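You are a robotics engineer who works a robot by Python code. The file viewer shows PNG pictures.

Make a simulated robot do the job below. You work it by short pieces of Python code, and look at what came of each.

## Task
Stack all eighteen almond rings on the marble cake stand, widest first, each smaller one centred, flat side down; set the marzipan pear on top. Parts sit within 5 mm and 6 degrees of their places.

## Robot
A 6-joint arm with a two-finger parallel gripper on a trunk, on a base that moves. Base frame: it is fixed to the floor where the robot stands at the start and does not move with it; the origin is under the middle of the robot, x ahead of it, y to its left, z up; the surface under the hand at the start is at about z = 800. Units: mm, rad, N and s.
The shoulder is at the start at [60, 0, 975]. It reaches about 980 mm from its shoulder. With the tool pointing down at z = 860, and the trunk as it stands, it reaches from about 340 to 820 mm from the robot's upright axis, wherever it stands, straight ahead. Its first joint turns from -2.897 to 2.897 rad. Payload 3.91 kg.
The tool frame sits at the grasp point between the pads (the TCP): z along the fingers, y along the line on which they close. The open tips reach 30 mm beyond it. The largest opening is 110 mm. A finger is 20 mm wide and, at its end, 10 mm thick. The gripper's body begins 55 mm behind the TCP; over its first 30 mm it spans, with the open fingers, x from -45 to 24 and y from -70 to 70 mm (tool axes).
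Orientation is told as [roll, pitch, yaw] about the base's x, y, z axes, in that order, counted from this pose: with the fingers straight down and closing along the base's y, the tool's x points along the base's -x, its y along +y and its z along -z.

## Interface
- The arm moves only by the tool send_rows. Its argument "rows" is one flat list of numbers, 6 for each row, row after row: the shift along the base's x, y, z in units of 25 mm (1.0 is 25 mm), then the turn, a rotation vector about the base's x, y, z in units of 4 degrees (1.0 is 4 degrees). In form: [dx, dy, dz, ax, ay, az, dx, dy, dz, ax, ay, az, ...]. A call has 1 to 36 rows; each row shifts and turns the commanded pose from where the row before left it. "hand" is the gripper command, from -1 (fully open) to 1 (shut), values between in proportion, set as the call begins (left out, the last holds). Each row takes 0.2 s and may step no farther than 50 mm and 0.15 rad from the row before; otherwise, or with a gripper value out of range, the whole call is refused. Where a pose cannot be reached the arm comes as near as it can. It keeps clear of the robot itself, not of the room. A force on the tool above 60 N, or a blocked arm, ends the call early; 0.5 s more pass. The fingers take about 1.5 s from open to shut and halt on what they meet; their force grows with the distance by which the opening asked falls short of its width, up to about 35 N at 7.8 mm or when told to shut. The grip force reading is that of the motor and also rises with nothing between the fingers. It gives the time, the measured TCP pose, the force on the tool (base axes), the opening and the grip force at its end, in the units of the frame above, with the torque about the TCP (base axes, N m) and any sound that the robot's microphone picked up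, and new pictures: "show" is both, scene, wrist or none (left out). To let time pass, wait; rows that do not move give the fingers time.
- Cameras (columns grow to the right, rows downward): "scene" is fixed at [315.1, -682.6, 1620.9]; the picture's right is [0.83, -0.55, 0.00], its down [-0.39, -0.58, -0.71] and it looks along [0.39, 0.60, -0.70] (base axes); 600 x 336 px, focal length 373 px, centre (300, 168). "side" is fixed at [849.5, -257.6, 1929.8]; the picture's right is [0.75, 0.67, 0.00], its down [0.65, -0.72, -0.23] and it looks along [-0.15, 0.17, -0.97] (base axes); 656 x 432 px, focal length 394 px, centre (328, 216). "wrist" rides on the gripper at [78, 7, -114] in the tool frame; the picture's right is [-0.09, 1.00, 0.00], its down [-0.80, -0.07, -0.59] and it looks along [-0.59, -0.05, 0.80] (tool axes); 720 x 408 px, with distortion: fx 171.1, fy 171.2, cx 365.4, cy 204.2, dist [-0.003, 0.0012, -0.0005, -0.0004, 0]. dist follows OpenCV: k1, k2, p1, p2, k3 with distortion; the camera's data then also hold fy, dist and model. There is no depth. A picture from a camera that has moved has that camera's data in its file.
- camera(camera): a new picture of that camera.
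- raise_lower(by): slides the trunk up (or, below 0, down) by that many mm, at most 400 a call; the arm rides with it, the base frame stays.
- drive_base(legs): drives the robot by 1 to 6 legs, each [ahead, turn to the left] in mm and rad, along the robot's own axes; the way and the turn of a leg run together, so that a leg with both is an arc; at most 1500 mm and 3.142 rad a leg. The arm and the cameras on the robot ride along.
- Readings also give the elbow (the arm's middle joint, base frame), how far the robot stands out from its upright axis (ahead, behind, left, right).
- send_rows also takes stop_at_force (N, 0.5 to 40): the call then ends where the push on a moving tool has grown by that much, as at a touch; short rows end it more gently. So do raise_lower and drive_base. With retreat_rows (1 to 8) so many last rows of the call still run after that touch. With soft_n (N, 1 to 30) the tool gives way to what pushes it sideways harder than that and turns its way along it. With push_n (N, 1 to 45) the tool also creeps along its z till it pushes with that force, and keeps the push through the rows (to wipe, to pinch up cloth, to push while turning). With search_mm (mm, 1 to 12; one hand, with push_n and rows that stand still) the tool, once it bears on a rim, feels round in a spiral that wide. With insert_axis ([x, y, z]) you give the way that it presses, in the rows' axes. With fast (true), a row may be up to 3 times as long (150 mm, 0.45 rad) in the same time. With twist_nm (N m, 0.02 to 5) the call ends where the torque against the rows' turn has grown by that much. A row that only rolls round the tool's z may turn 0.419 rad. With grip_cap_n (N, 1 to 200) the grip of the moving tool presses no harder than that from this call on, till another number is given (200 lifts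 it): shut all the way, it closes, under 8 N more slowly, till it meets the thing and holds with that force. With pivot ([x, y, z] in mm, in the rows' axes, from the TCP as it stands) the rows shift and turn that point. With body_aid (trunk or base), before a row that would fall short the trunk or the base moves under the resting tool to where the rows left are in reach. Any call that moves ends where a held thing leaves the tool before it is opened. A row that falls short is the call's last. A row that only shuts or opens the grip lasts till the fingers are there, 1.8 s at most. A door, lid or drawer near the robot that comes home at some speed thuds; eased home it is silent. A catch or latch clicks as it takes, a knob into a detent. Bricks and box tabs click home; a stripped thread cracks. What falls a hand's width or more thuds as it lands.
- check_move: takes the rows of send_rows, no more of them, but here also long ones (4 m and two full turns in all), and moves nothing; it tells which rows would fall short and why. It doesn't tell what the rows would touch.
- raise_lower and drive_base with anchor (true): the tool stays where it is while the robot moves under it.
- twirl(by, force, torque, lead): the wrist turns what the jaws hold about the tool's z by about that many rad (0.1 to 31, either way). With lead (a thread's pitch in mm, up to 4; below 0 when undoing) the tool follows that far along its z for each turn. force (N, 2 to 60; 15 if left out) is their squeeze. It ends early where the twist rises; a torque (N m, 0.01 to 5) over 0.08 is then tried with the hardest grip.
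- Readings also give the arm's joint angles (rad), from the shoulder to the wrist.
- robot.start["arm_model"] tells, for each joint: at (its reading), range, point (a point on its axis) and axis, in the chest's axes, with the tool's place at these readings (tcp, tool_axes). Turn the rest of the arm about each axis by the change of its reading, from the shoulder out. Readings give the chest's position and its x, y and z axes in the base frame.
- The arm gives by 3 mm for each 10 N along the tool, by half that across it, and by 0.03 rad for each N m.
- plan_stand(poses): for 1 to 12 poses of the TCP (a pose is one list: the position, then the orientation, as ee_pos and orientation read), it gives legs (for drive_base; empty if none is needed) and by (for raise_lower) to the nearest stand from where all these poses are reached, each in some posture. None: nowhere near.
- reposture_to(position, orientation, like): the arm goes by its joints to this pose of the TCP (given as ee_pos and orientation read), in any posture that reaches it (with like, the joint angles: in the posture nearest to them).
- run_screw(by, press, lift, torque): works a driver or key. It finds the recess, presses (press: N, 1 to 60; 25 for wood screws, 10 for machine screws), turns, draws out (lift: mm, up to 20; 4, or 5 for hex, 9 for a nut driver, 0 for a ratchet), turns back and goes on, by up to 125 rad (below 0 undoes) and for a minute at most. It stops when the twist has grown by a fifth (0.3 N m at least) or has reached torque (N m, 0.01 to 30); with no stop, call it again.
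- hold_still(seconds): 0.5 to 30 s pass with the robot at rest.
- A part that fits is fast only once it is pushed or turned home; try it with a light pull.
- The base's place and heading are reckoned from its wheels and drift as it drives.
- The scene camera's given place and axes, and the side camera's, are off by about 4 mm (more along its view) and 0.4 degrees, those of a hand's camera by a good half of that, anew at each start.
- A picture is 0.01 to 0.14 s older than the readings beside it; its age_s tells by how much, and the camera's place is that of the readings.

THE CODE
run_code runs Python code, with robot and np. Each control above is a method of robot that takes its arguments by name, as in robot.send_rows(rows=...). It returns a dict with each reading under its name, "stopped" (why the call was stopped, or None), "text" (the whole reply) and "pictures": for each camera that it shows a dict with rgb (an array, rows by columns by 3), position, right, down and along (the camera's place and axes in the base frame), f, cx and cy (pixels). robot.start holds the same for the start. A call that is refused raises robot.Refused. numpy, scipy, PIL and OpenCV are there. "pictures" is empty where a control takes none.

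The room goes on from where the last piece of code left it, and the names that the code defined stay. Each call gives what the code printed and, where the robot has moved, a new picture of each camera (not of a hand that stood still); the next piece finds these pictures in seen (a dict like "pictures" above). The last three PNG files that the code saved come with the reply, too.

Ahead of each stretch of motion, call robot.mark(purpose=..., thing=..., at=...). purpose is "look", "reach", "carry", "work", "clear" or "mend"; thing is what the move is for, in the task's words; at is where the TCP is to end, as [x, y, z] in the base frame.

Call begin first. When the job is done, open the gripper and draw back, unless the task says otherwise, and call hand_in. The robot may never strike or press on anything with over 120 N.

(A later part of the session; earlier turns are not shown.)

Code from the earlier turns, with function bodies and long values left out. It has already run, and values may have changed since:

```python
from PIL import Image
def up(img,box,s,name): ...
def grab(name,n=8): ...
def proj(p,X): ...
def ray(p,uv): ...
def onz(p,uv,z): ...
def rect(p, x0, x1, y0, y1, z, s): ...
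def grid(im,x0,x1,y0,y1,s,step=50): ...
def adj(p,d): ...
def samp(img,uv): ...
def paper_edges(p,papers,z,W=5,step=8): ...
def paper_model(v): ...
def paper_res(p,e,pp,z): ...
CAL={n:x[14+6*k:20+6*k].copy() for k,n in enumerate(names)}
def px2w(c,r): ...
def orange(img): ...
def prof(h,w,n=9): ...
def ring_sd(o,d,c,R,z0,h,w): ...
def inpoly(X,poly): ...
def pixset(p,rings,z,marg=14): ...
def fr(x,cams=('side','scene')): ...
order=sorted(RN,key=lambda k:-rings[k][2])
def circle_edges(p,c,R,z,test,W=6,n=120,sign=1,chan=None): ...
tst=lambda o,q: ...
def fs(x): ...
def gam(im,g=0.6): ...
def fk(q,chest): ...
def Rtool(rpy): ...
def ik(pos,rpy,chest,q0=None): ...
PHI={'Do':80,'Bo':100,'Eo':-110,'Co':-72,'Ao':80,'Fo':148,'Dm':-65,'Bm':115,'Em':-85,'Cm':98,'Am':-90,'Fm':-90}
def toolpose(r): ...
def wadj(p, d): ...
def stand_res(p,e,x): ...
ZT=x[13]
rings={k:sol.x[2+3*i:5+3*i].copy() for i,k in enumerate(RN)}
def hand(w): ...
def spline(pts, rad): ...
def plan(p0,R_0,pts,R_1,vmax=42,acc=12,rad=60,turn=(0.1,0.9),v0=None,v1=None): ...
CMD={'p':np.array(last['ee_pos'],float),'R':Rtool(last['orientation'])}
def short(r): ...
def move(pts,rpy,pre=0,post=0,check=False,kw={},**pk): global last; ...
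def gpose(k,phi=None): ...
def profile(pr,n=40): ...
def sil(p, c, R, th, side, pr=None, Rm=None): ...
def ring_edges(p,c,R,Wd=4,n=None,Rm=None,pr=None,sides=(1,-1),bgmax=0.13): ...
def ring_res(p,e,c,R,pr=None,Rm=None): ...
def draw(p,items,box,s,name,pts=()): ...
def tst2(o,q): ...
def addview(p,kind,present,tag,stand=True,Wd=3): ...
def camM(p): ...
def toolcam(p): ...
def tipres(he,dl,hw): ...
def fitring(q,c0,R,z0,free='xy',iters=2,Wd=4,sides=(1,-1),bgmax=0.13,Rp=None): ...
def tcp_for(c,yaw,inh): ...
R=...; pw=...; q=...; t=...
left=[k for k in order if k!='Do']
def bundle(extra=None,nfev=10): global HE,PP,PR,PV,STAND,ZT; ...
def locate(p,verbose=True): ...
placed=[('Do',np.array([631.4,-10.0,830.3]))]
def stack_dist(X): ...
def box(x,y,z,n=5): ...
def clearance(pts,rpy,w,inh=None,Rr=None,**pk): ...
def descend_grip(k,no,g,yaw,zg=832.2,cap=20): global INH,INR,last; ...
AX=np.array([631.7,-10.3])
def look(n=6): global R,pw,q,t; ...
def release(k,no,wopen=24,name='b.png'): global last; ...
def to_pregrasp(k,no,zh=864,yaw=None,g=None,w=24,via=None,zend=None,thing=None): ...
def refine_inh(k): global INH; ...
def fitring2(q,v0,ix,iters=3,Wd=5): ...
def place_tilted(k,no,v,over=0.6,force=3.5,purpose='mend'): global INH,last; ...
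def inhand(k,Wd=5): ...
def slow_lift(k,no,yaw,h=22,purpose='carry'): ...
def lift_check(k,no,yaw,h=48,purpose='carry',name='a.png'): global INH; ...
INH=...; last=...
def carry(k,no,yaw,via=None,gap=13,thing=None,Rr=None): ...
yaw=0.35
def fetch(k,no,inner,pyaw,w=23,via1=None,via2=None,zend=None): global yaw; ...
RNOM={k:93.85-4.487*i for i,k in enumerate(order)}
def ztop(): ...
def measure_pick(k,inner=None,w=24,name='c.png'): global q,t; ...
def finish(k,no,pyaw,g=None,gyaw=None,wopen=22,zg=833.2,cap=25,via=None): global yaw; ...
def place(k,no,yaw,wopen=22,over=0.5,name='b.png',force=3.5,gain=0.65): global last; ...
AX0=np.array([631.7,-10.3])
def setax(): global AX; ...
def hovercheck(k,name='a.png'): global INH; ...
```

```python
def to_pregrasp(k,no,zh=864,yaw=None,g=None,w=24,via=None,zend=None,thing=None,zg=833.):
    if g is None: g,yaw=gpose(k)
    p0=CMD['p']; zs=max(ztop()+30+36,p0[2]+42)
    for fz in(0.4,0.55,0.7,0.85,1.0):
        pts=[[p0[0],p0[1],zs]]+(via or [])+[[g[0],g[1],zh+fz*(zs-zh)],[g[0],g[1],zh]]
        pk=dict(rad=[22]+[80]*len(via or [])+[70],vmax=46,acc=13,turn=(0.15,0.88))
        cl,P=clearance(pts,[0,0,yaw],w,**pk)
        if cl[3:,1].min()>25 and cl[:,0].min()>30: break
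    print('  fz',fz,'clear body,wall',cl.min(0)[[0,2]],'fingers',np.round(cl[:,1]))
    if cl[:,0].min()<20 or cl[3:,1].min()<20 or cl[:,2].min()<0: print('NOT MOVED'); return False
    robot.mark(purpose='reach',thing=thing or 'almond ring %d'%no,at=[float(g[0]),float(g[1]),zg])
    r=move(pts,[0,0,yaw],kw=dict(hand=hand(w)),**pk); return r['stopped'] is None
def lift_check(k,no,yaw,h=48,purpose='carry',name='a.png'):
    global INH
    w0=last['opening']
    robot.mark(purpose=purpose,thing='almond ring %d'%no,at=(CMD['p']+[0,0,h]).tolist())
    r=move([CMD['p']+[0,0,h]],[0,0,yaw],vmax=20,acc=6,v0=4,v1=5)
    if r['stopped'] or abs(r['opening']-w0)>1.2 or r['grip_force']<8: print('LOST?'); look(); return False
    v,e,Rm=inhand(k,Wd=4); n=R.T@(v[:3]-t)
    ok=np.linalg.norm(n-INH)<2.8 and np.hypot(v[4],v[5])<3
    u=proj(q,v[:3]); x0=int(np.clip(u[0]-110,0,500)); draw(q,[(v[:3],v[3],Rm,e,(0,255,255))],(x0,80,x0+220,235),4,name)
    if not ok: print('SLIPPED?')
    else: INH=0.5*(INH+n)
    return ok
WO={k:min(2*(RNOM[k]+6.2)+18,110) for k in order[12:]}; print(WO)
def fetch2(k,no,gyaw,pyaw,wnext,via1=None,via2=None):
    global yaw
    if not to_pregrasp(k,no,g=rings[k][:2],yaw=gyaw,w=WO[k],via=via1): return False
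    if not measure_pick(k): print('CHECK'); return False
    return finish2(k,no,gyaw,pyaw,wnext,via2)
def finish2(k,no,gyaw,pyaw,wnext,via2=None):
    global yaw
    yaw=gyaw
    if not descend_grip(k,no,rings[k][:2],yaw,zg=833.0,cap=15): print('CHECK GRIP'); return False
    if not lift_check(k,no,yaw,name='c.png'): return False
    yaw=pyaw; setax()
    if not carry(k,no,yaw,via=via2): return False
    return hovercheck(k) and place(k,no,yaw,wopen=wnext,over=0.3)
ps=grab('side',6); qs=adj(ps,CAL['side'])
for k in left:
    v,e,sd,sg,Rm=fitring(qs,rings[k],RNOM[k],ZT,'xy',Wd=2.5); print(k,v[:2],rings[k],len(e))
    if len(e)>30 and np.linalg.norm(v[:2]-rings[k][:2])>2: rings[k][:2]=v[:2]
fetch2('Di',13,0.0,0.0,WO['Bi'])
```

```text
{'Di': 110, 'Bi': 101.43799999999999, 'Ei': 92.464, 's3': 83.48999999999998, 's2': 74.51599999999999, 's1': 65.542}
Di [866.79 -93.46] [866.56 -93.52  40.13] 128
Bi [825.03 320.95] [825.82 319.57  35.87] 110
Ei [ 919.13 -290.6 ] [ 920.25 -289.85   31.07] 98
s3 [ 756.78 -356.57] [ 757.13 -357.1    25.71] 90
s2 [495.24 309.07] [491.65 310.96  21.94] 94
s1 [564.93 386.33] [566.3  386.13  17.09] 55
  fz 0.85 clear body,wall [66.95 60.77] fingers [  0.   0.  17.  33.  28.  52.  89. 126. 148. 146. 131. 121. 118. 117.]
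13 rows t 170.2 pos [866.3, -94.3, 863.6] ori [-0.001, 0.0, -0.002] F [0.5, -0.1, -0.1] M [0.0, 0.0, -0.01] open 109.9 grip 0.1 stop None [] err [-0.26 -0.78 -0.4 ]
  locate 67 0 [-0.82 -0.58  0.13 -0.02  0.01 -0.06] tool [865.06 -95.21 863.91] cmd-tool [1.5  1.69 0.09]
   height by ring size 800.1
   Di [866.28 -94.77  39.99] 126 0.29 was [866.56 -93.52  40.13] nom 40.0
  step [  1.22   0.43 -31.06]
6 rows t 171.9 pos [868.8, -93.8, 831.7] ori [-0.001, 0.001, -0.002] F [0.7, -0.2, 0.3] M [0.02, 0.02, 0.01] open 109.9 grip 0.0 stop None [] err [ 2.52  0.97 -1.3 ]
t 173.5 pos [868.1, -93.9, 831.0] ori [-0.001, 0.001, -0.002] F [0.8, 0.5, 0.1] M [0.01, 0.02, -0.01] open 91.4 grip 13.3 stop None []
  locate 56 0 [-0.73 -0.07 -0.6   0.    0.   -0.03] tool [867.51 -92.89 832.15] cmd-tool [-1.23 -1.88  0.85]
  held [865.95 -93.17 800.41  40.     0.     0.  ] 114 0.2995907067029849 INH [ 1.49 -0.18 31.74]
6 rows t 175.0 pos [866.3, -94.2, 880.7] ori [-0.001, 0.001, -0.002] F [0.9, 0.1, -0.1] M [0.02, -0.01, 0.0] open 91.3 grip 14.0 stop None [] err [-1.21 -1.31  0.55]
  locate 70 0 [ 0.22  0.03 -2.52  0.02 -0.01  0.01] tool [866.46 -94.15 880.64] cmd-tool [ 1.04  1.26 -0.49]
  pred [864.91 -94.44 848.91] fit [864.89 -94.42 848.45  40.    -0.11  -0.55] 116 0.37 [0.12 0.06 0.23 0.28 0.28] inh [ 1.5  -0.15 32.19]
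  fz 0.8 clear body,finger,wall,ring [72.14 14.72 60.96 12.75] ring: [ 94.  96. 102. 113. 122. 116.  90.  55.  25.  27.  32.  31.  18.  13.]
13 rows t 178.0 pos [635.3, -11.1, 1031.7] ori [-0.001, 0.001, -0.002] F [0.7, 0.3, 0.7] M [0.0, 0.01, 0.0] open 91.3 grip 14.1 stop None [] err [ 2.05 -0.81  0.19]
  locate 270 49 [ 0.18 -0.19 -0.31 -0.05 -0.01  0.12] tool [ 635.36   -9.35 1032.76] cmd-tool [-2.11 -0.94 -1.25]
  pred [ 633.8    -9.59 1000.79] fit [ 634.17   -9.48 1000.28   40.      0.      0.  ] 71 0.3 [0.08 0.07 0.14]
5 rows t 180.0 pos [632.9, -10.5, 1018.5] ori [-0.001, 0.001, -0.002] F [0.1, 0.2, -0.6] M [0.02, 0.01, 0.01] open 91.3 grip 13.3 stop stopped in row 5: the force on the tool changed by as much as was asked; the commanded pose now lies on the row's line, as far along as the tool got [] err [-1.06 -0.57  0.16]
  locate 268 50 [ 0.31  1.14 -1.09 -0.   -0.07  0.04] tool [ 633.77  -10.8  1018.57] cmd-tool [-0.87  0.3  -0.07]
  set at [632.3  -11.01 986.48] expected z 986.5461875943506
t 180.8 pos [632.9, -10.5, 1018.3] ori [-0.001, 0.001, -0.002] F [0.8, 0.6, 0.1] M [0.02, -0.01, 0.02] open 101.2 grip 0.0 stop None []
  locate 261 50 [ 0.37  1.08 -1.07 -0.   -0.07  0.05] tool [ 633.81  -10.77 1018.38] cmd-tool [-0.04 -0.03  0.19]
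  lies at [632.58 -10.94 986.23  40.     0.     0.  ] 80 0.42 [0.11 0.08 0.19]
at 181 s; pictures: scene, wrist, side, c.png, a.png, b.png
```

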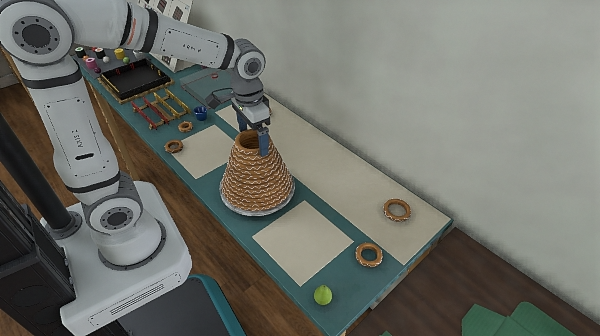

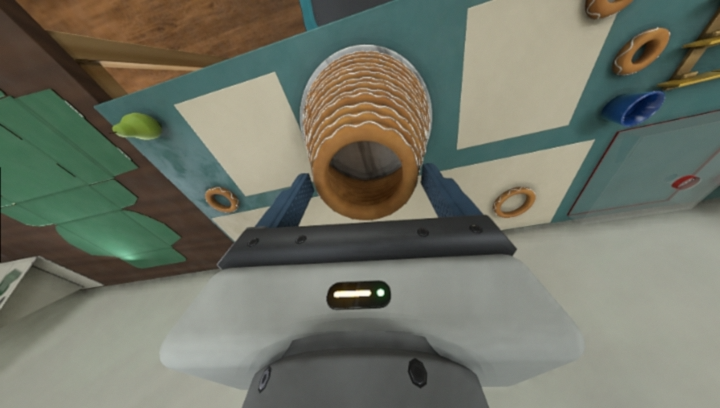

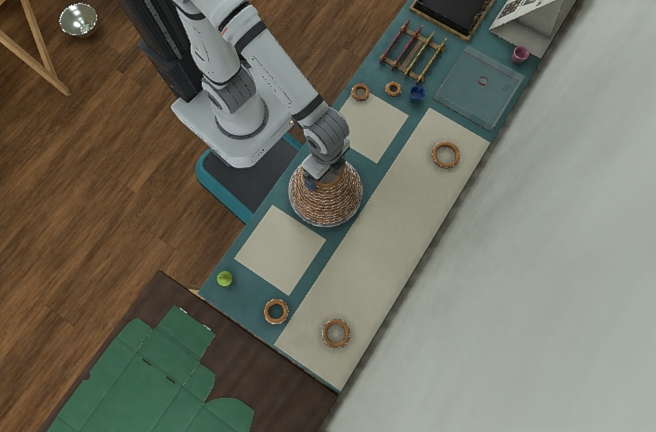

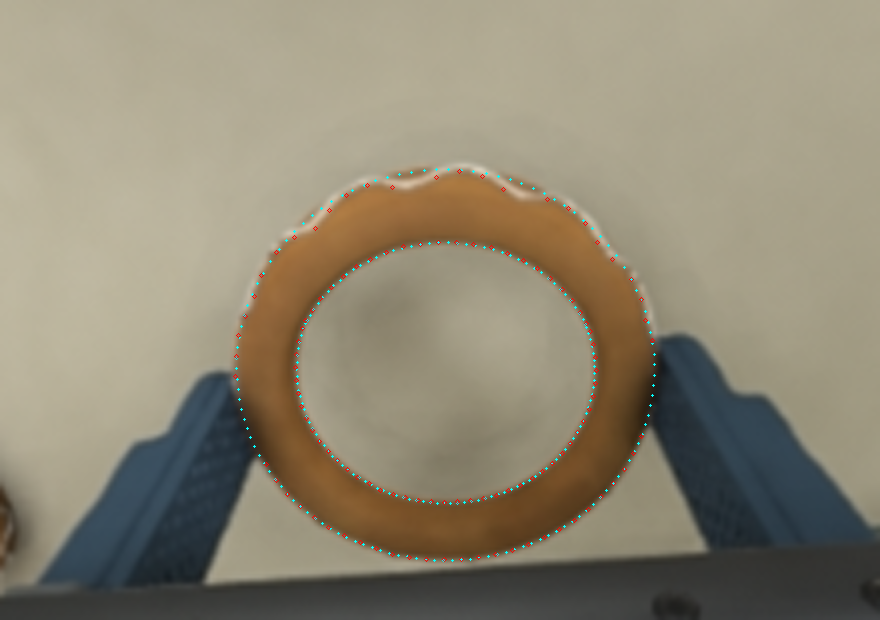

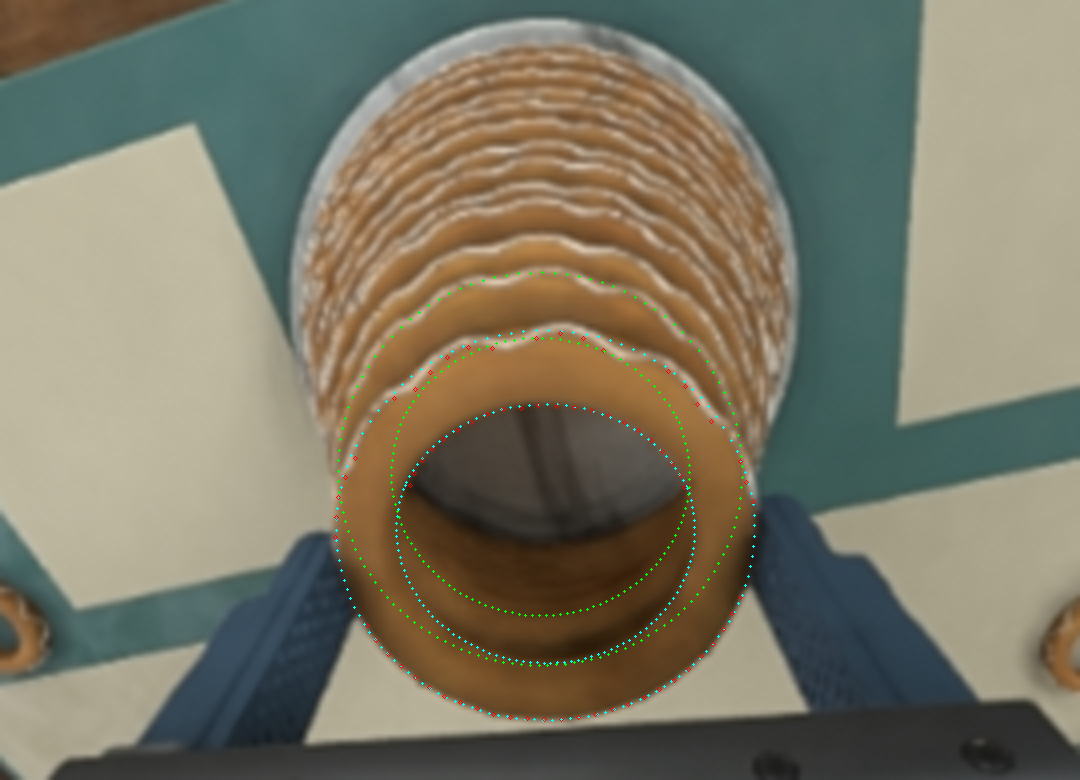

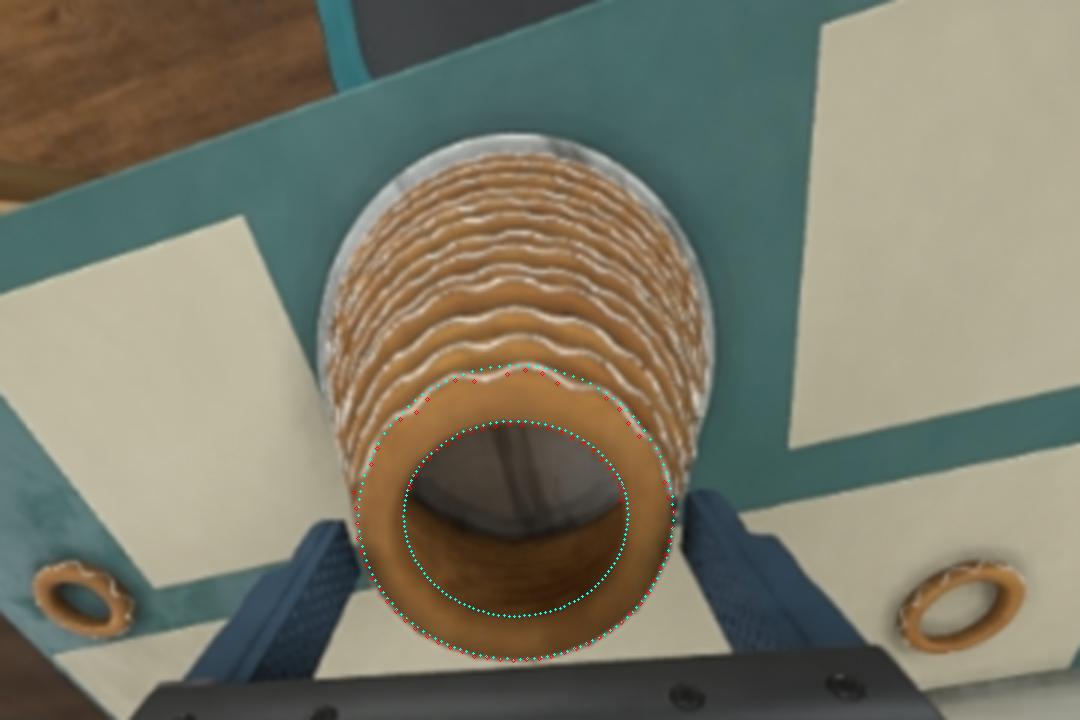

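```python
if fetch2('Bi',14,0.15,0.0,WO['Ei']): print(fetch2('Ei',15,0.0,0.0,WO['s3']))
```

```text
fz 0.85 clear body,wall [74.02 51.23] fingers [  2.   4.  18.  34.  31.  31.  63. 103. 145. 186. 227. 251. 246. 231. 223. 220. 219.]
16 rows t 184.4 pos [824.6, 319.4, 863.0] ori [-0.004, -0.001, 0.147] F [0.5, 0.3, -0.1] M [0.0, -0.03, 0.01] open 101.2 grip 0.2 stop None [] err [-1.22 -0.17 -1.  ]
  locate 54 0 [ 0.78  0.52  0.06 -0.   -0.02 -0.08] tool [825.4  319.88 863.83] cmd-tool [ 0.42 -0.31  0.17]
   height by ring size 800.7
   Bi [824.43 320.36  35.57] 112 0.31 was [825.82 319.57  35.87] nom 35.5
  step [ -0.97   0.48 -30.67]
5 rows t 186.2 pos [824.4, 321.8, 832.9] ori [-0.004, 0.001, 0.147] F [0.2, 0.5, 0.3] M [0.01, 0.0, -0.01] open 101.2 grip 0.0 stop None [] err [-0.03  1.44 -0.1 ]
t 187.6 pos [824.5, 321.3, 833.4] ori [0.002, -0.004, 0.145] F [0.8, 0.0, 1.3] M [-0.07, 0.04, 0.02] open 86.3 grip 12.8 stop None []
  locate 33 0 [ 0.05  0.16  0.09  0.01 -0.01  0.01] tool [824.57 320.74 834.7 ] cmd-tool [-0.14 -0.39 -1.7 ]
  held [825.09 320.79 800.41  35.55   0.     0.  ] 103 0.4355932721399975 INH [-0.43 -0.05 34.28]
6 rows t 189.3 pos [824.4, 318.9, 881.1] ori [0.004, -0.004, 0.145] F [-0.3, 0.2, -0.8] M [0.01, -0.01, 0.0] open 86.3 grip 12.9 stop None [] err [-0.17 -1.84 -1.6 ]
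  locate 73 0 [ 0.97 -0.01 -0.18  0.   -0.02  0.03] tool [824.09 320.37 882.56] cmd-tool [0.48 0.37 0.14]
  pred [824.67 320.42 848.28] fit [824.03 320.43 849.15  35.55   0.27  -1.06] 104 0.4 [0.16 0.07 0.28 0.36 0.34] inh [ 0.2   0.05 33.4 ]
  fz 0.65 clear body,finger,wall,ring [101.82  16.82  52.82  12.97] ring: [233. 234. 236. 242. 247. 234. 204. 168. 133.  97.  62.  28.  25.  31.  31.  18.  13.]
16 rows t 192.7 pos [632.9, -12.0, 1044.5] ori [0.002, 0.001, -0.001] F [1.0, 0.6, -0.6] M [0.01, 0.01, 0.0] open 86.3 grip 12.8 stop None [] err [ 1.09 -1.5  -1.67]
  locate 275 48 [ 1.11  0.36 -0.06  0.11  0.01  0.03] tool [ 632.94  -11.44 1045.72] cmd-tool [-1.13  0.94  0.45]
  pred [ 633.    -11.38 1011.87] fit [ 633.14  -11.29 1011.78   35.55    0.      0.  ] 59 0.24 [0.08 0.06 0.14]
5 rows t 194.1 pos [630.8, -10.8, 1032.5] ori [0.002, 0.001, -0.001] F [-0.1, -0.4, -0.6] M [-0.01, 0.03, -0.01] open 86.3 grip 12.6 stop None [] err [-1.42  0.08 -0.39]
  locate 275 48 [ 0.56  0.57 -0.69  0.1  -0.02 -0.03] tool [ 632.02  -10.46 1032.94] cmd-tool [ 0.19 -0.42 -0.04]
  set at [632.1  -10.39 999.07] expected z 999.3276381098522
t 194.9 pos [630.5, -10.4, 1032.3] ori [0.002, 0.001, -0.001] F [0.4, -0.4, -0.4] M [0.02, 0.01, -0.06] open 92.1 grip 0.1 stop None []
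  locate 271 49 [ 0.46  0.68 -0.61  0.1  -0.03 -0.02] tool [ 631.73   -9.95 1032.73] cmd-tool [ 0.29 -0.51  0.21]
  lies at [631.96 -10.09 998.9   35.55   0.     0.  ] 67 0.58 [0.19 0.12 0.32]
  fz 0.85 clear body,wall [75.74 36.13] fingers [  3.   4.  19.  34.  31.  40.  74. 113. 152. 192. 232. 267. 281. 269. 256. 249. 246. 246.]
17 rows t 198.8 pos [919.3, -289.3, 863.2] ori [0.002, 0.001, -0.001] F [0.2, -0.7, 0.5] M [0.0, 0.0, -0.01] open 92.1 grip 0.0 stop None [] err [-0.95  0.55 -0.8 ]
  locate 35 0 [-1.    0.64 -0.31  0.02  0.02 -0.01] tool [ 918.36 -288.74  864.59] cmd-tool [ 1.9  -1.11 -0.59]
   height by ring size 801.1
   Ei [ 919.08 -290.32   31.15] 98 0.34 was [ 920.25 -289.85   31.07] nom 31.0
  step [  0.72  -1.57 -31.22]
6 rows t 200.7 pos [921.6, -291.2, 832.1] ori [0.004, 0.001, -0.001] F [0.2, -0.2, 0.0] M [0.02, -0.01, 0.02] open 92.1 grip 0.1 stop None [] err [ 2.52 -0.88 -0.9 ]
t 202.3 pos [922.0, -290.9, 832.2] ori [0.004, 0.003, -0.001] F [0.4, 0.8, 1.2] M [0.0, -0.04, -0.01] open 74.3 grip 12.6 stop None []
  locate 30 0 [-0.37  0.68 -0.48  0.02  0.01 -0.  ] tool [ 920.46 -290.52  833.39] cmd-tool [-1.38  0.2  -0.39]
  held [ 919.03 -290.3   800.41   31.09    0.      0.  ] 90 0.3981196737150952 INH [ 1.29  0.12 32.98]
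6 rows t 203.9 pos [920.6, -293.2, 880.8] ori [0.004, 0.003, -0.001] F [-0.1, -1.2, 0.1] M [0.01, 0.03, -0.01] open 73.9 grip 12.5 stop None [] err [ 0.14 -2.68 -0.59]
  locate 25 0 [-0.03  0.18 -0.12  0.01  0.    0.  ] tool [ 921.19 -291.85  881.  ] cmd-tool [-0.72  1.34  0.39]
  pred [ 919.78 -291.67  848.02] fit [ 919.51 -291.55  848.06   31.09   -0.14   -1.  ] 90 0.34 [0.18 0.06 0.3  0.38 0.36] inh [ 1.56  0.24 32.94]
  fz 0.65 clear body,finger,wall,ring [101.12  16.12  35.5   13.16] ring: [257. 258. 260. 265. 272. 265. 239. 206. 171. 136. 101.  67.  33.  25.  31.  31.  18.  13.]
17 rows t 207.7 pos [632.5, -8.6, 1056.4] ori [0.002, 0.0, -0.001] F [-0.9, 0.3, 0.1] M [-0.01, 0.0, -0.01] open 73.9 grip 12.3 stop None [] err [-0.73  1.86 -1.7 ]
  locate 287 46 [ 0.51 -0.01 -0.12  0.08  0.   -0.01] tool [ 633.55   -8.28 1058.01] cmd-tool [-0.32 -2.19  0.09]
  pred [ 632.13   -8.1  1025.05] fit [ 632.33   -8.09 1024.85   31.09    0.      0.  ] 50 0.46 [0.2  0.13 0.33]
5 rows t 209.0 pos [631.6, -11.4, 1044.9] ori [0.002, 0.0, -0.001] F [0.7, -2.2, 3.4] M [0.08, 0.04, -0.02] open 73.9 grip 12.6 stop None [] err [-1.7  -1.7   0.05]
  locate 286 47 [ 0.04  1.09  0.38 -0.02  0.    0.08] tool [ 633.02  -11.45 1044.96] cmd-tool [ 0.28  1.75 -0.11]
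  set at [ 631.64  -11.24 1011.95] expected z 1012.1419762396692
t 209.8 pos [631.6, -11.3, 1044.6] ori [0.004, 0.001, -0.001] F [0.3, 0.0, 0.6] M [-0.01, 0.03, -0.03] open 83.1 grip 0.0 stop None []
  locate 277 49 [ 0.05  1.13  0.31 -0.01  0.    0.08] tool [ 633.06  -11.36 1044.64] cmd-tool [-0.04 -0.09  0.33]
  lies at [ 631.75  -11.1  1011.84   31.09    0.      0.  ] 55 0.39 [0.17 0.1  0.27]
True
at 210 s; pictures: scene, wrist, side, c.png, a.png, b.png
```

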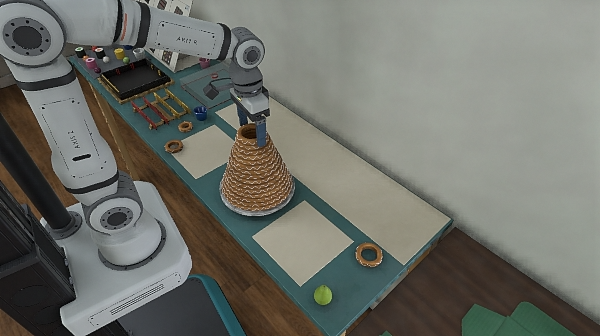

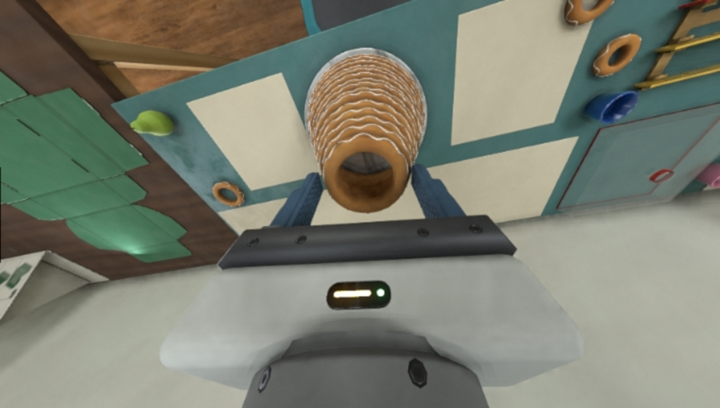

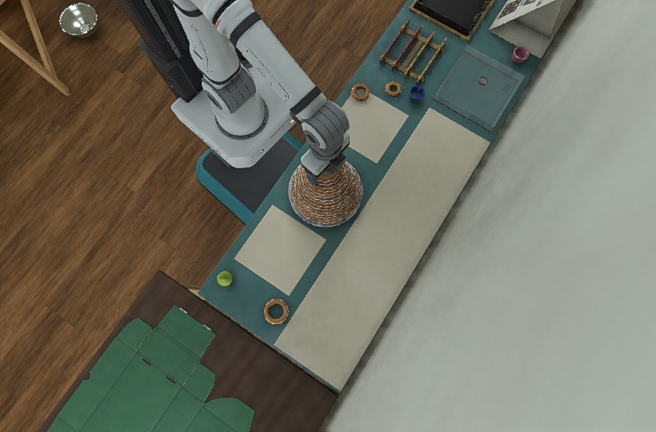

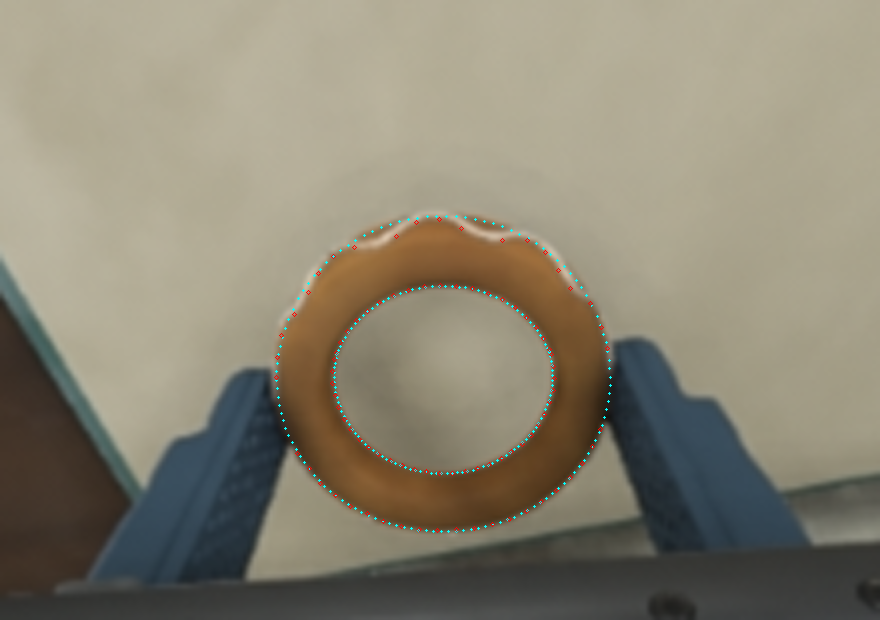

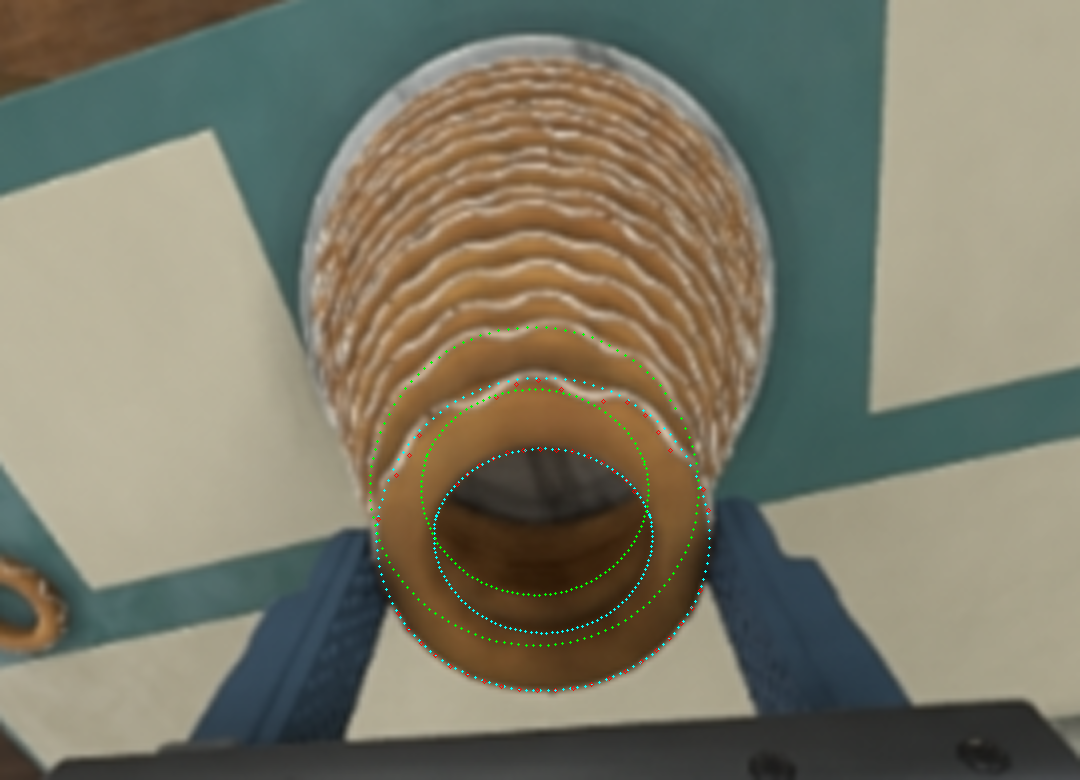

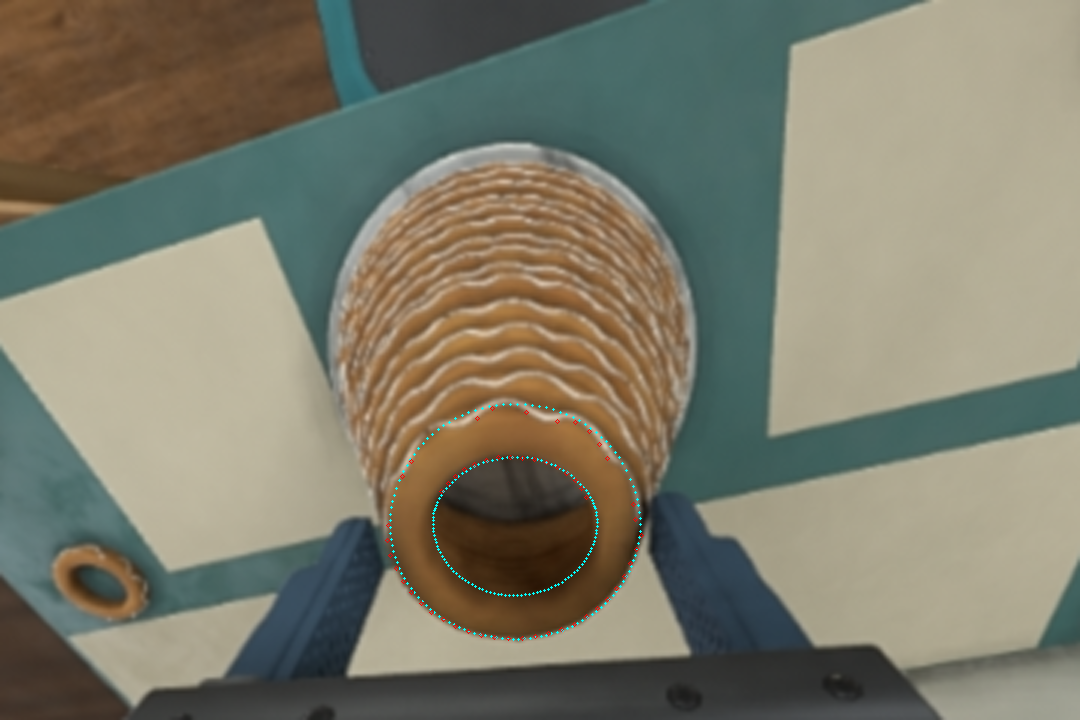

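```python
PEARV=[(q,'top15')]
ok=fetch2('s3',16,0.0,0.0,WO['s2'])
if ok:
    PEARV.append((q,'top16'))
    ok=fetch2('s2',17,0.15,0.0,WO['s1'])
print(ok)
if ok:
    PEARV.append((q,'top17'))
    ps=grab('side',8); qs=adj(ps,CAL['side'])
    a=grid(rect(qs,480,700,300,520,803,3.5),480,700,300,520,3.5,20); b=grid(rect(adj(grab('scene',8),CAL['scene']),480,700,300,520,803,3.5),480,700,300,520,3.5,20)
    Image.fromarray(np.hstack([a,b])).save('d.png')
```

```text
fz 0.85 clear body,wall [ 74.74 207.29] fingers [  3.   4.  18.  34.  30.  37.  75. 117. 158. 199. 236. 246. 234. 217. 208. 204. 203.]
16 rows t 213.5 pos [754.9, -356.0, 863.6] ori [0.004, 0.001, -0.001] F [-0.2, -0.3, 0.2] M [-0.01, -0.01, 0.01] open 83.1 grip 0.1 stop None [] err [-2.23  1.1  -0.4 ]
  locate 114 0 [-1.14  0.38 -0.65  0.    0.01  0.04] tool [ 755.02 -354.93  864.05] cmd-tool [ 2.11 -2.17 -0.05]
   height by ring size 800.4
   s3 [ 757.34 -357.13   26.4 ] 92 0.31 was [ 757.13 -357.1    25.71] nom 26.5
  step [  2.33  -2.2  -31.05]
6 rows t 215.2 pos [758.4, -358.4, 833.0] ori [0.002, 0.0, -0.001] F [0.5, 0.5, 0.0] M [-0.03, -0.01, 0.01] open 83.1 grip 0.1 stop None [] err [ 1.06 -1.27  0.  ]
t 216.6 pos [758.1, -358.3, 832.1] ori [0.002, 0.001, -0.001] F [0.6, -0.2, 0.1] M [-0.02, -0.02, 0.0] open 67.5 grip 13.4 stop None []
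  locate 92 0 [-0.07  0.82 -1.16 -0.04 -0.01  0.02] tool [ 758.22 -357.98  832.8 ] cmd-tool [-0.87  0.86  0.2 ]
  held [ 757.33 -358.11  800.41   26.47    0.      0.  ] 68 0.3710094314276815 INH [ 0.83 -0.13 32.38]
6 rows t 218.5 pos [758.7, -359.2, 880.4] ori [0.0, 0.0, -0.001] F [-0.2, 0.0, -0.9] M [0.01, -0.05, -0.04] open 44.7 grip 0.0 stop stopped in row 6: the held thing left the tool; the commanded pose is now the measured one [] err [ 0.48 -1.22 -0.4 ]
LOST?
  locate 113 0 [-0.84  0.16 -0.16 -0.01  0.01  0.01] tool [ 758.16 -358.78  881.19] cmd-tool [ 0.54 -0.42 -0.79]
False
at 219 s; pictures: scene, wrist, side, c.png
```

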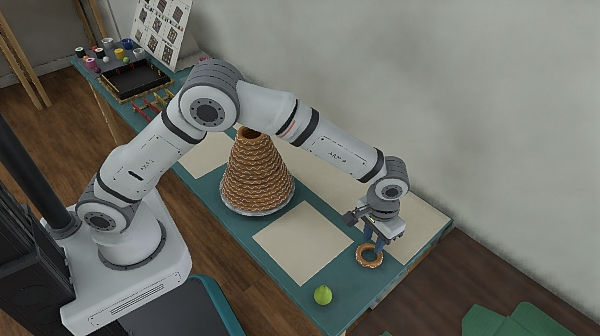

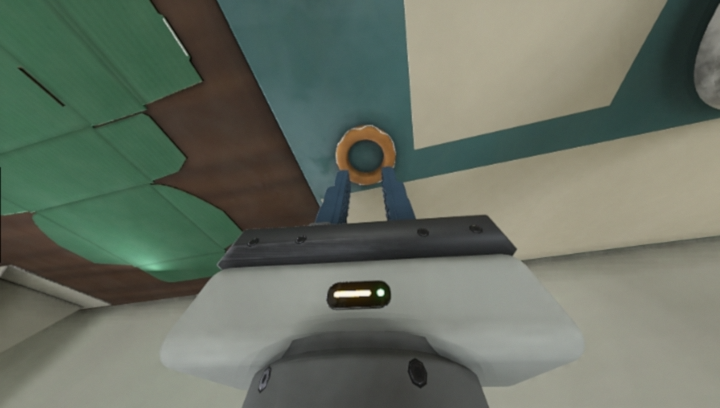

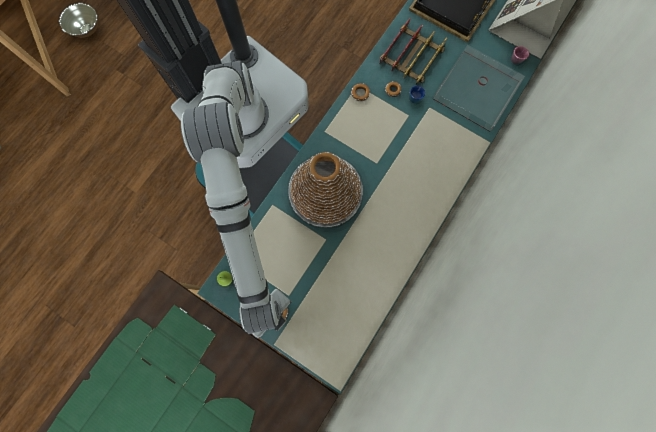

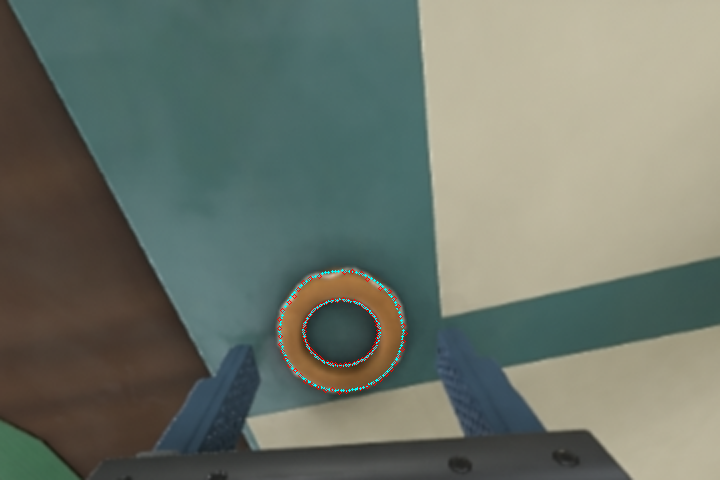

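```python
k='s3'
v,e,sd,sg,Rm=fitring2(q,[*rings[k][:2],ZT,RNOM[k],0,0],[0,1,2,4,5],Wd=4); print(v,len(e),sd)
v,e,sd,sg,Rm=fitring(q,rings[k],RNOM[k],ZT,'xy'); rings[k][:2]=v[:2]; print(v)
up(pw['rgb'].astype(np.uint8),(320,110,410,200),8,'d.png')
robot.mark(purpose='mend',thing='almond ring 16',at=[*rings[k][:2],833])
r=move([[*rings[k][:2],860]],[0,0,0],vmax=6,acc=3,kw=dict(hand=hand(WO[k])))
if r['opening']<WO[k]-3:
    r=robot.send_rows(rows=[0]*6,hand=hand(WO[k])); last=r; print(short(r))
if r['opening']>WO[k]-3 and measure_pick(k):
    print(finish2(k,16,0.0,0.0,WO['s2']))
```

```text
[ 756.14 -358.6   801.72   26.54    0.21    1.94] 87 0.2786980107655986
[ 756.84 -358.67  800.41   26.54    0.      0.  ]
6 rows t 221.1 pos [757.7, -360.8, 858.2] ori [0.002, 0.001, -0.001] F [-0.3, -0.5, 0.1] M [0.0, -0.01, -0.01] open 83.9 grip 0.0 stop None [] err [ 0.86 -2.13 -1.8 ]
  locate 110 0 [-0.6  -0.14 -0.7  -0.01  0.01  0.06] tool [ 756.91 -358.9   859.37] cmd-tool [-0.07  0.22  0.63]
   height by ring size 800.8
   s3 [ 756.63 -358.71   26.45] 91 0.31 was [ 756.84 -358.67   26.47] nom 26.5
  step [ -0.28   0.19 -26.17]
5 rows t 222.7 pos [757.6, -358.9, 833.0] ori [0.0, 0.0, -0.001] F [-0.4, 0.1, 0.1] M [0.01, 0.01, -0.01] open 83.9 grip 0.0 stop None [] err [ 0.97 -0.19  0.  ]
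t 224.3 pos [757.8, -358.7, 833.0] ori [0.0, 0.001, -0.001] F [-0.4, -0.1, 0.1] M [0.01, 0.03, 0.0] open 67.5 grip 13.7 stop None []
  locate 93 0 [-0.19 -0.32 -0.39 -0.03 -0.01  0.03] tool [ 757.2  -358.67  833.97] cmd-tool [-0.57 -0.04 -0.97]
  held [ 756.97 -358.76  800.41   26.5     0.      0.  ] 65 0.33427391634925124 INH [ 0.16 -0.05 33.56]
6 rows t 226.3 pos [758.9, -357.3, 881.6] ori [-0.002, -0.001, 0.0] F [-0.4, 0.0, 0.0] M [0.02, 0.0, 0.01] open 42.1 grip 0.0 stop stopped in row 6: the held thing left the tool; the commanded pose is now the measured one [] err [ 1.7   1.37 -0.37]
LOST?
  locate 107 0 [-0.88 -0.99 -1.22 -0.03  0.01 -0.  ] tool [ 757.84 -356.98  881.91] cmd-tool [ 1.06 -0.32 -0.31]
False
at 227 s; pictures: scene, wrist, side, d.png, c.png
```

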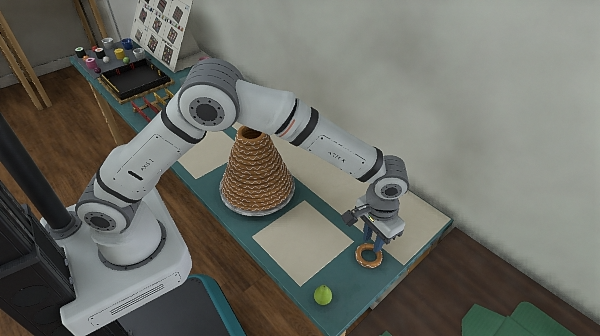

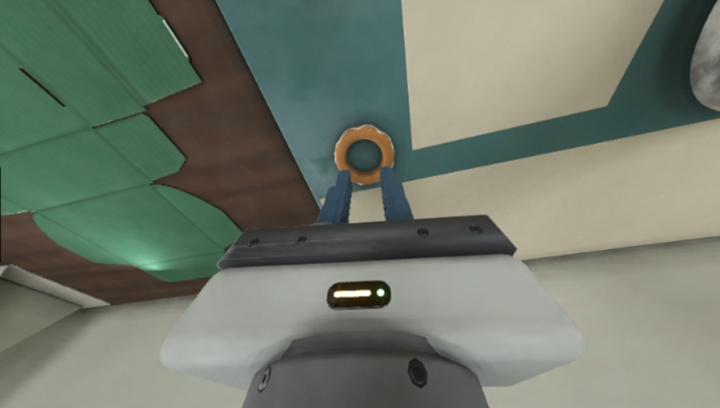

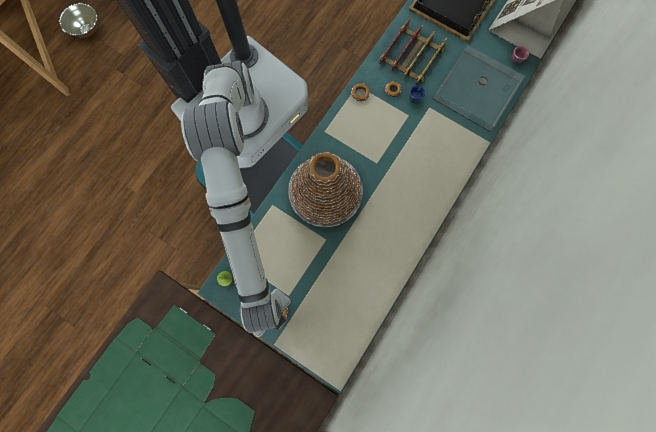

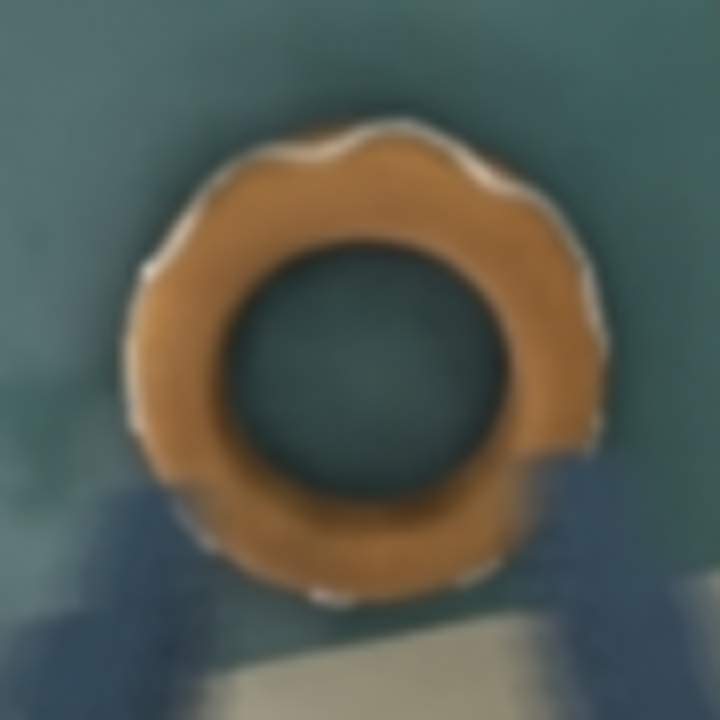

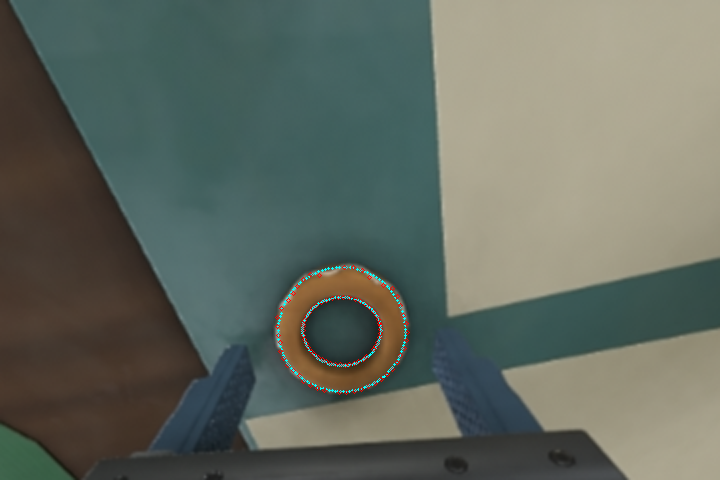

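```python
look(6)
v,e,sd,sg,Rm=fitring(q,rings[k],RNOM[k],ZT,'xy'); rings[k][:2]=v[:2]; print(v,len(e),sd)
robot.mark(purpose='mend',thing='almond ring 16',at=[*rings[k][:2],832.3])
yaw=-0.26
r=move([[*rings[k][:2],860]],[0,0,yaw],vmax=6,acc=3,turn=(0,1),kw=dict(hand=hand(WO[k])))
if r['opening']<WO[k]-3:
    r=robot.send_rows(rows=[0]*6,hand=hand(WO[k])); last=r; print(short(r))
def rest(k,no,pyaw,wnext,via2=None):
    global yaw
    yaw=pyaw; setax()
    if not carry(k,no,yaw,via=via2): return False
    return hovercheck(k) and place(k,no,yaw,wopen=wnext,over=0.3)
if r['opening']>WO[k]-3 and measure_pick(k) and descend_grip(k,16,rings[k][:2],yaw,zg=832.3,cap=25):
    print(lift_check(k,16,yaw,purpose='mend',name='c.png'))
```

```text
locate 117 0 [-0.65 -0.12 -0.61  0.02  0.01 -0.1 ] tool [ 757.59 -356.54  882.17] cmd-tool [ 0.25 -0.44 -0.26]
[ 756.19 -358.75  800.41   26.54    0.      0.  ] 69 0.26295873276347487
6 rows t 229.7 pos [755.8, -360.2, 858.2] ori [0.003, 0.004, -0.254] F [0.3, 0.2, 1.0] M [-0.03, 0.01, 0.05] open 84.0 grip 0.1 stop None [] err [-0.39 -1.45 -1.8 ]
  locate 94 0 [-0.69  0.22 -0.73 -0.    0.02  0.01] tool [ 755.28 -358.79  859.8 ] cmd-tool [0.92 0.04 0.2 ]
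   height by ring size 801.5
   s3 [ 755.76 -358.79   26.48] 92 0.31 was [ 756.19 -358.75   26.5 ] nom 26.5
  step [  0.49   0.   -26.98]
5 rows t 231.5 pos [757.1, -360.6, 832.9] ori [0.003, 0.003, -0.254] F [0.9, -0.4, 0.6] M [-0.01, 0.02, -0.02] open 84.0 grip 0.0 stop None [] err [ 1.34 -1.81  0.6 ]
t 232.8 pos [756.9, -360.4, 832.4] ori [0.001, 0.004, -0.259] F [-0.6, 0.2, 0.0] M [0.02, -0.02, 0.0] open 62.2 grip 23.3 stop None []
  locate 75 0 [-0.15 -0.16 -0.31 -0.02  0.    0.02] tool [ 756.62 -360.15  832.6 ] cmd-tool [-0.85  1.36 -0.3 ]
  held [ 755.54 -359.98  800.41   26.51    0.      0.  ] 74 0.3406193590895434 INH [ 0.95 -0.05 32.19]
6 rows t 234.3 pos [757.4, -359.3, 880.3] ori [-0.001, 0.004, -0.261] F [-0.4, 0.1, 0.3] M [-0.03, 0.02, -0.02] open 62.2 grip 22.8 stop None [] err [ 0.78  0.85 -0.3 ]
  locate 89 0 [-0.08  0.09  0.37 -0.02 -0.01  0.1 ] tool [ 757.58 -358.99  880.04] cmd-tool [-0.96 -1.15  0.56]
  pred [ 756.53 -358.82  847.85] fit [ 755.86 -358.83  848.25   26.51    0.23   -0.14] 81 0.23 [0.16 0.07 0.27 0.28 0.28] inh [ 1.6  -0.23 31.8 ]
True
at 234 s; pictures: scene, wrist, side, c.png
```

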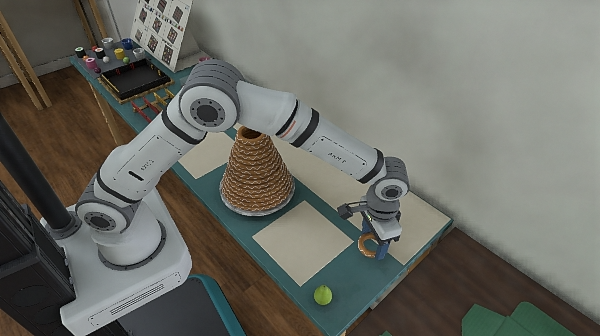

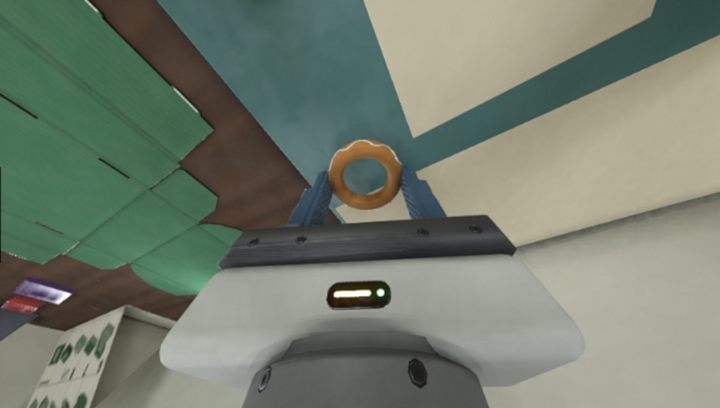

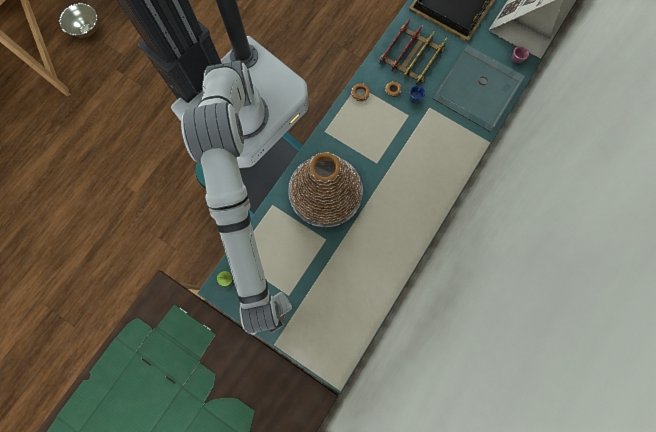

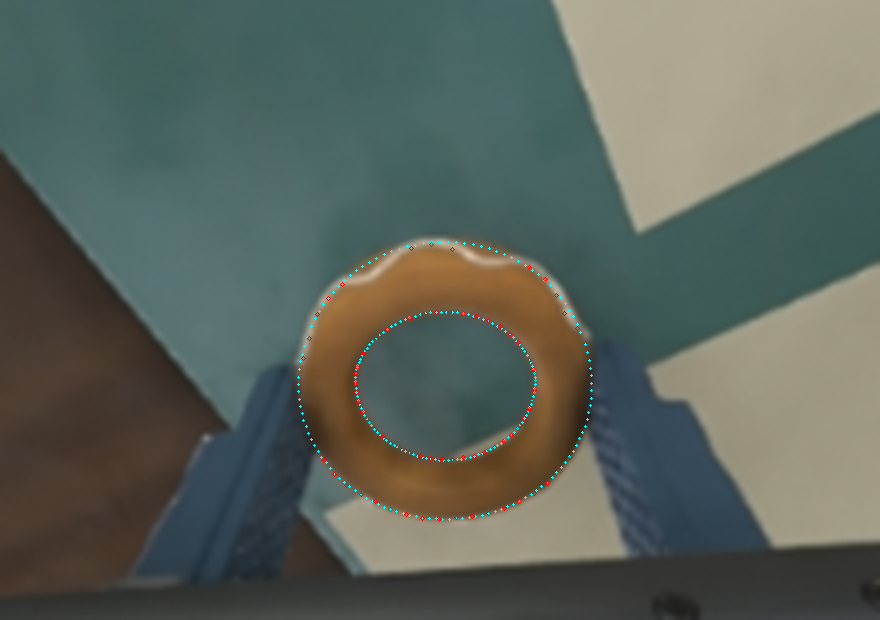

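```python
WO['s2']=77; WO['s1']=68
def finish2(k,no,gyaw,pyaw,wnext,via2=None):
    global yaw
    yaw=gyaw
    if not descend_grip(k,no,rings[k][:2],yaw,zg=832.8,cap=20): print('CHECK GRIP'); return False
    if not lift_check(k,no,yaw,name='c.png'): return False
    return rest(k,no,pyaw,wnext,via2)
ok=rest('s3',16,0.0,WO['s2'])
if ok:
    PEARV.append((q,'top16'))
    ok=to_pregrasp('s2',17,g=rings['s2'][:2],yaw=0.15,w=WO['s2']) and measure_pick('s2')
    print(ok)
    Image.fromarray(grid(rect(q,440,700,250,520,801,3.5),440,700,250,520,3.5,20)).save('d.png')
```

```text
fz 0.8 clear body,finger,wall,ring [100.2   15.2  191.58  13.2 ] ring: [229. 230. 232. 238. 252. 261. 251. 223. 187. 151. 115.  80.  45.  29.  33.  31.  18.  13.]
17 rows t 238.2 pos [631.5, -9.7, 1070.0] ori [0.0, 0.0, 0.002] F [0.2, 0.3, 0.9] M [-0.01, -0.03, 0.03] open 62.2 grip 23.6 stop None [] err [-1.48  0.72 -0.09]
  locate 308 46 [ 0.81  0.68  0.47  0.05 -0.03  0.04] tool [ 632.93   -9.73 1071.76] cmd-tool [ 0.05 -0.69 -1.67]
  pred [ 631.65   -9.86 1039.77] fit [ 631.9    -9.78 1039.32   26.51    0.      0.  ] 40 0.27 [0.16 0.1  0.26]
5 rows t 239.8 pos [632.1, -11.3, 1056.8] ori [-0.002, 0.0, 0.002] F [0.3, -0.6, 0.6] M [-0.02, 0.0, 0.01] open 62.2 grip 23.7 stop stopped in row 5: the force on the tool changed by as much as was asked; the commanded pose now lies on the row's line, as far along as the tool got [] err [-0.82 -1.11 -0.1 ]
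  locate 304 45 [ 0.06  0.68 -0.57  0.02 -0.01  0.05] tool [ 633.42  -10.99 1057.58] cmd-tool [-1.32 -0.31 -0.78]
  set at [ 632.18  -11.12 1025.48] expected z 1025.096534268803
t 240.7 pos [632.1, -11.3, 1056.5] ori [-0.002, 0.0, 0.002] F [0.5, 0.4, 0.0] M [0.0, -0.01, 0.0] open 77.3 grip 0.2 stop None []
  locate 295 46 [ 0.03  0.67 -0.58  0.02 -0.    0.05] tool [ 633.46  -10.99 1057.36] cmd-tool [-0.04  0.01  0.23]
  lies at [ 632.54  -11.15 1024.71   26.51    0.      0.  ] 48 0.47 [0.24 0.12 0.39]
  fz 0.85 clear body,wall [ 74.26 279.44] fingers [  3.   5.  18.  34.  29.  39.  77. 118. 159. 199. 229. 231. 217. 200. 190. 186. 185.]
16 rows t 244.3 pos [493.1, 309.3, 863.7] ori [-0.003, 0.001, 0.151] F [0.5, 0.3, 0.1] M [0.01, 0.01, -0.02] open 77.3 grip 0.1 stop None [] err [-2.14  0.23 -0.3 ]
  locate 49 6 [-0.15  0.93  0.59  0.01 -0.    0.01] tool [494.56 310.07 865.21] cmd-tool [ 0.68 -0.99 -1.21]
   height by ring size 802.0
   s2 [495.6  308.24  22.19] 91 0.25 was [495.24 309.07  21.94] nom 22.1
True
at 244 s; pictures: scene, wrist, side, b.png, c.png, d.png
```

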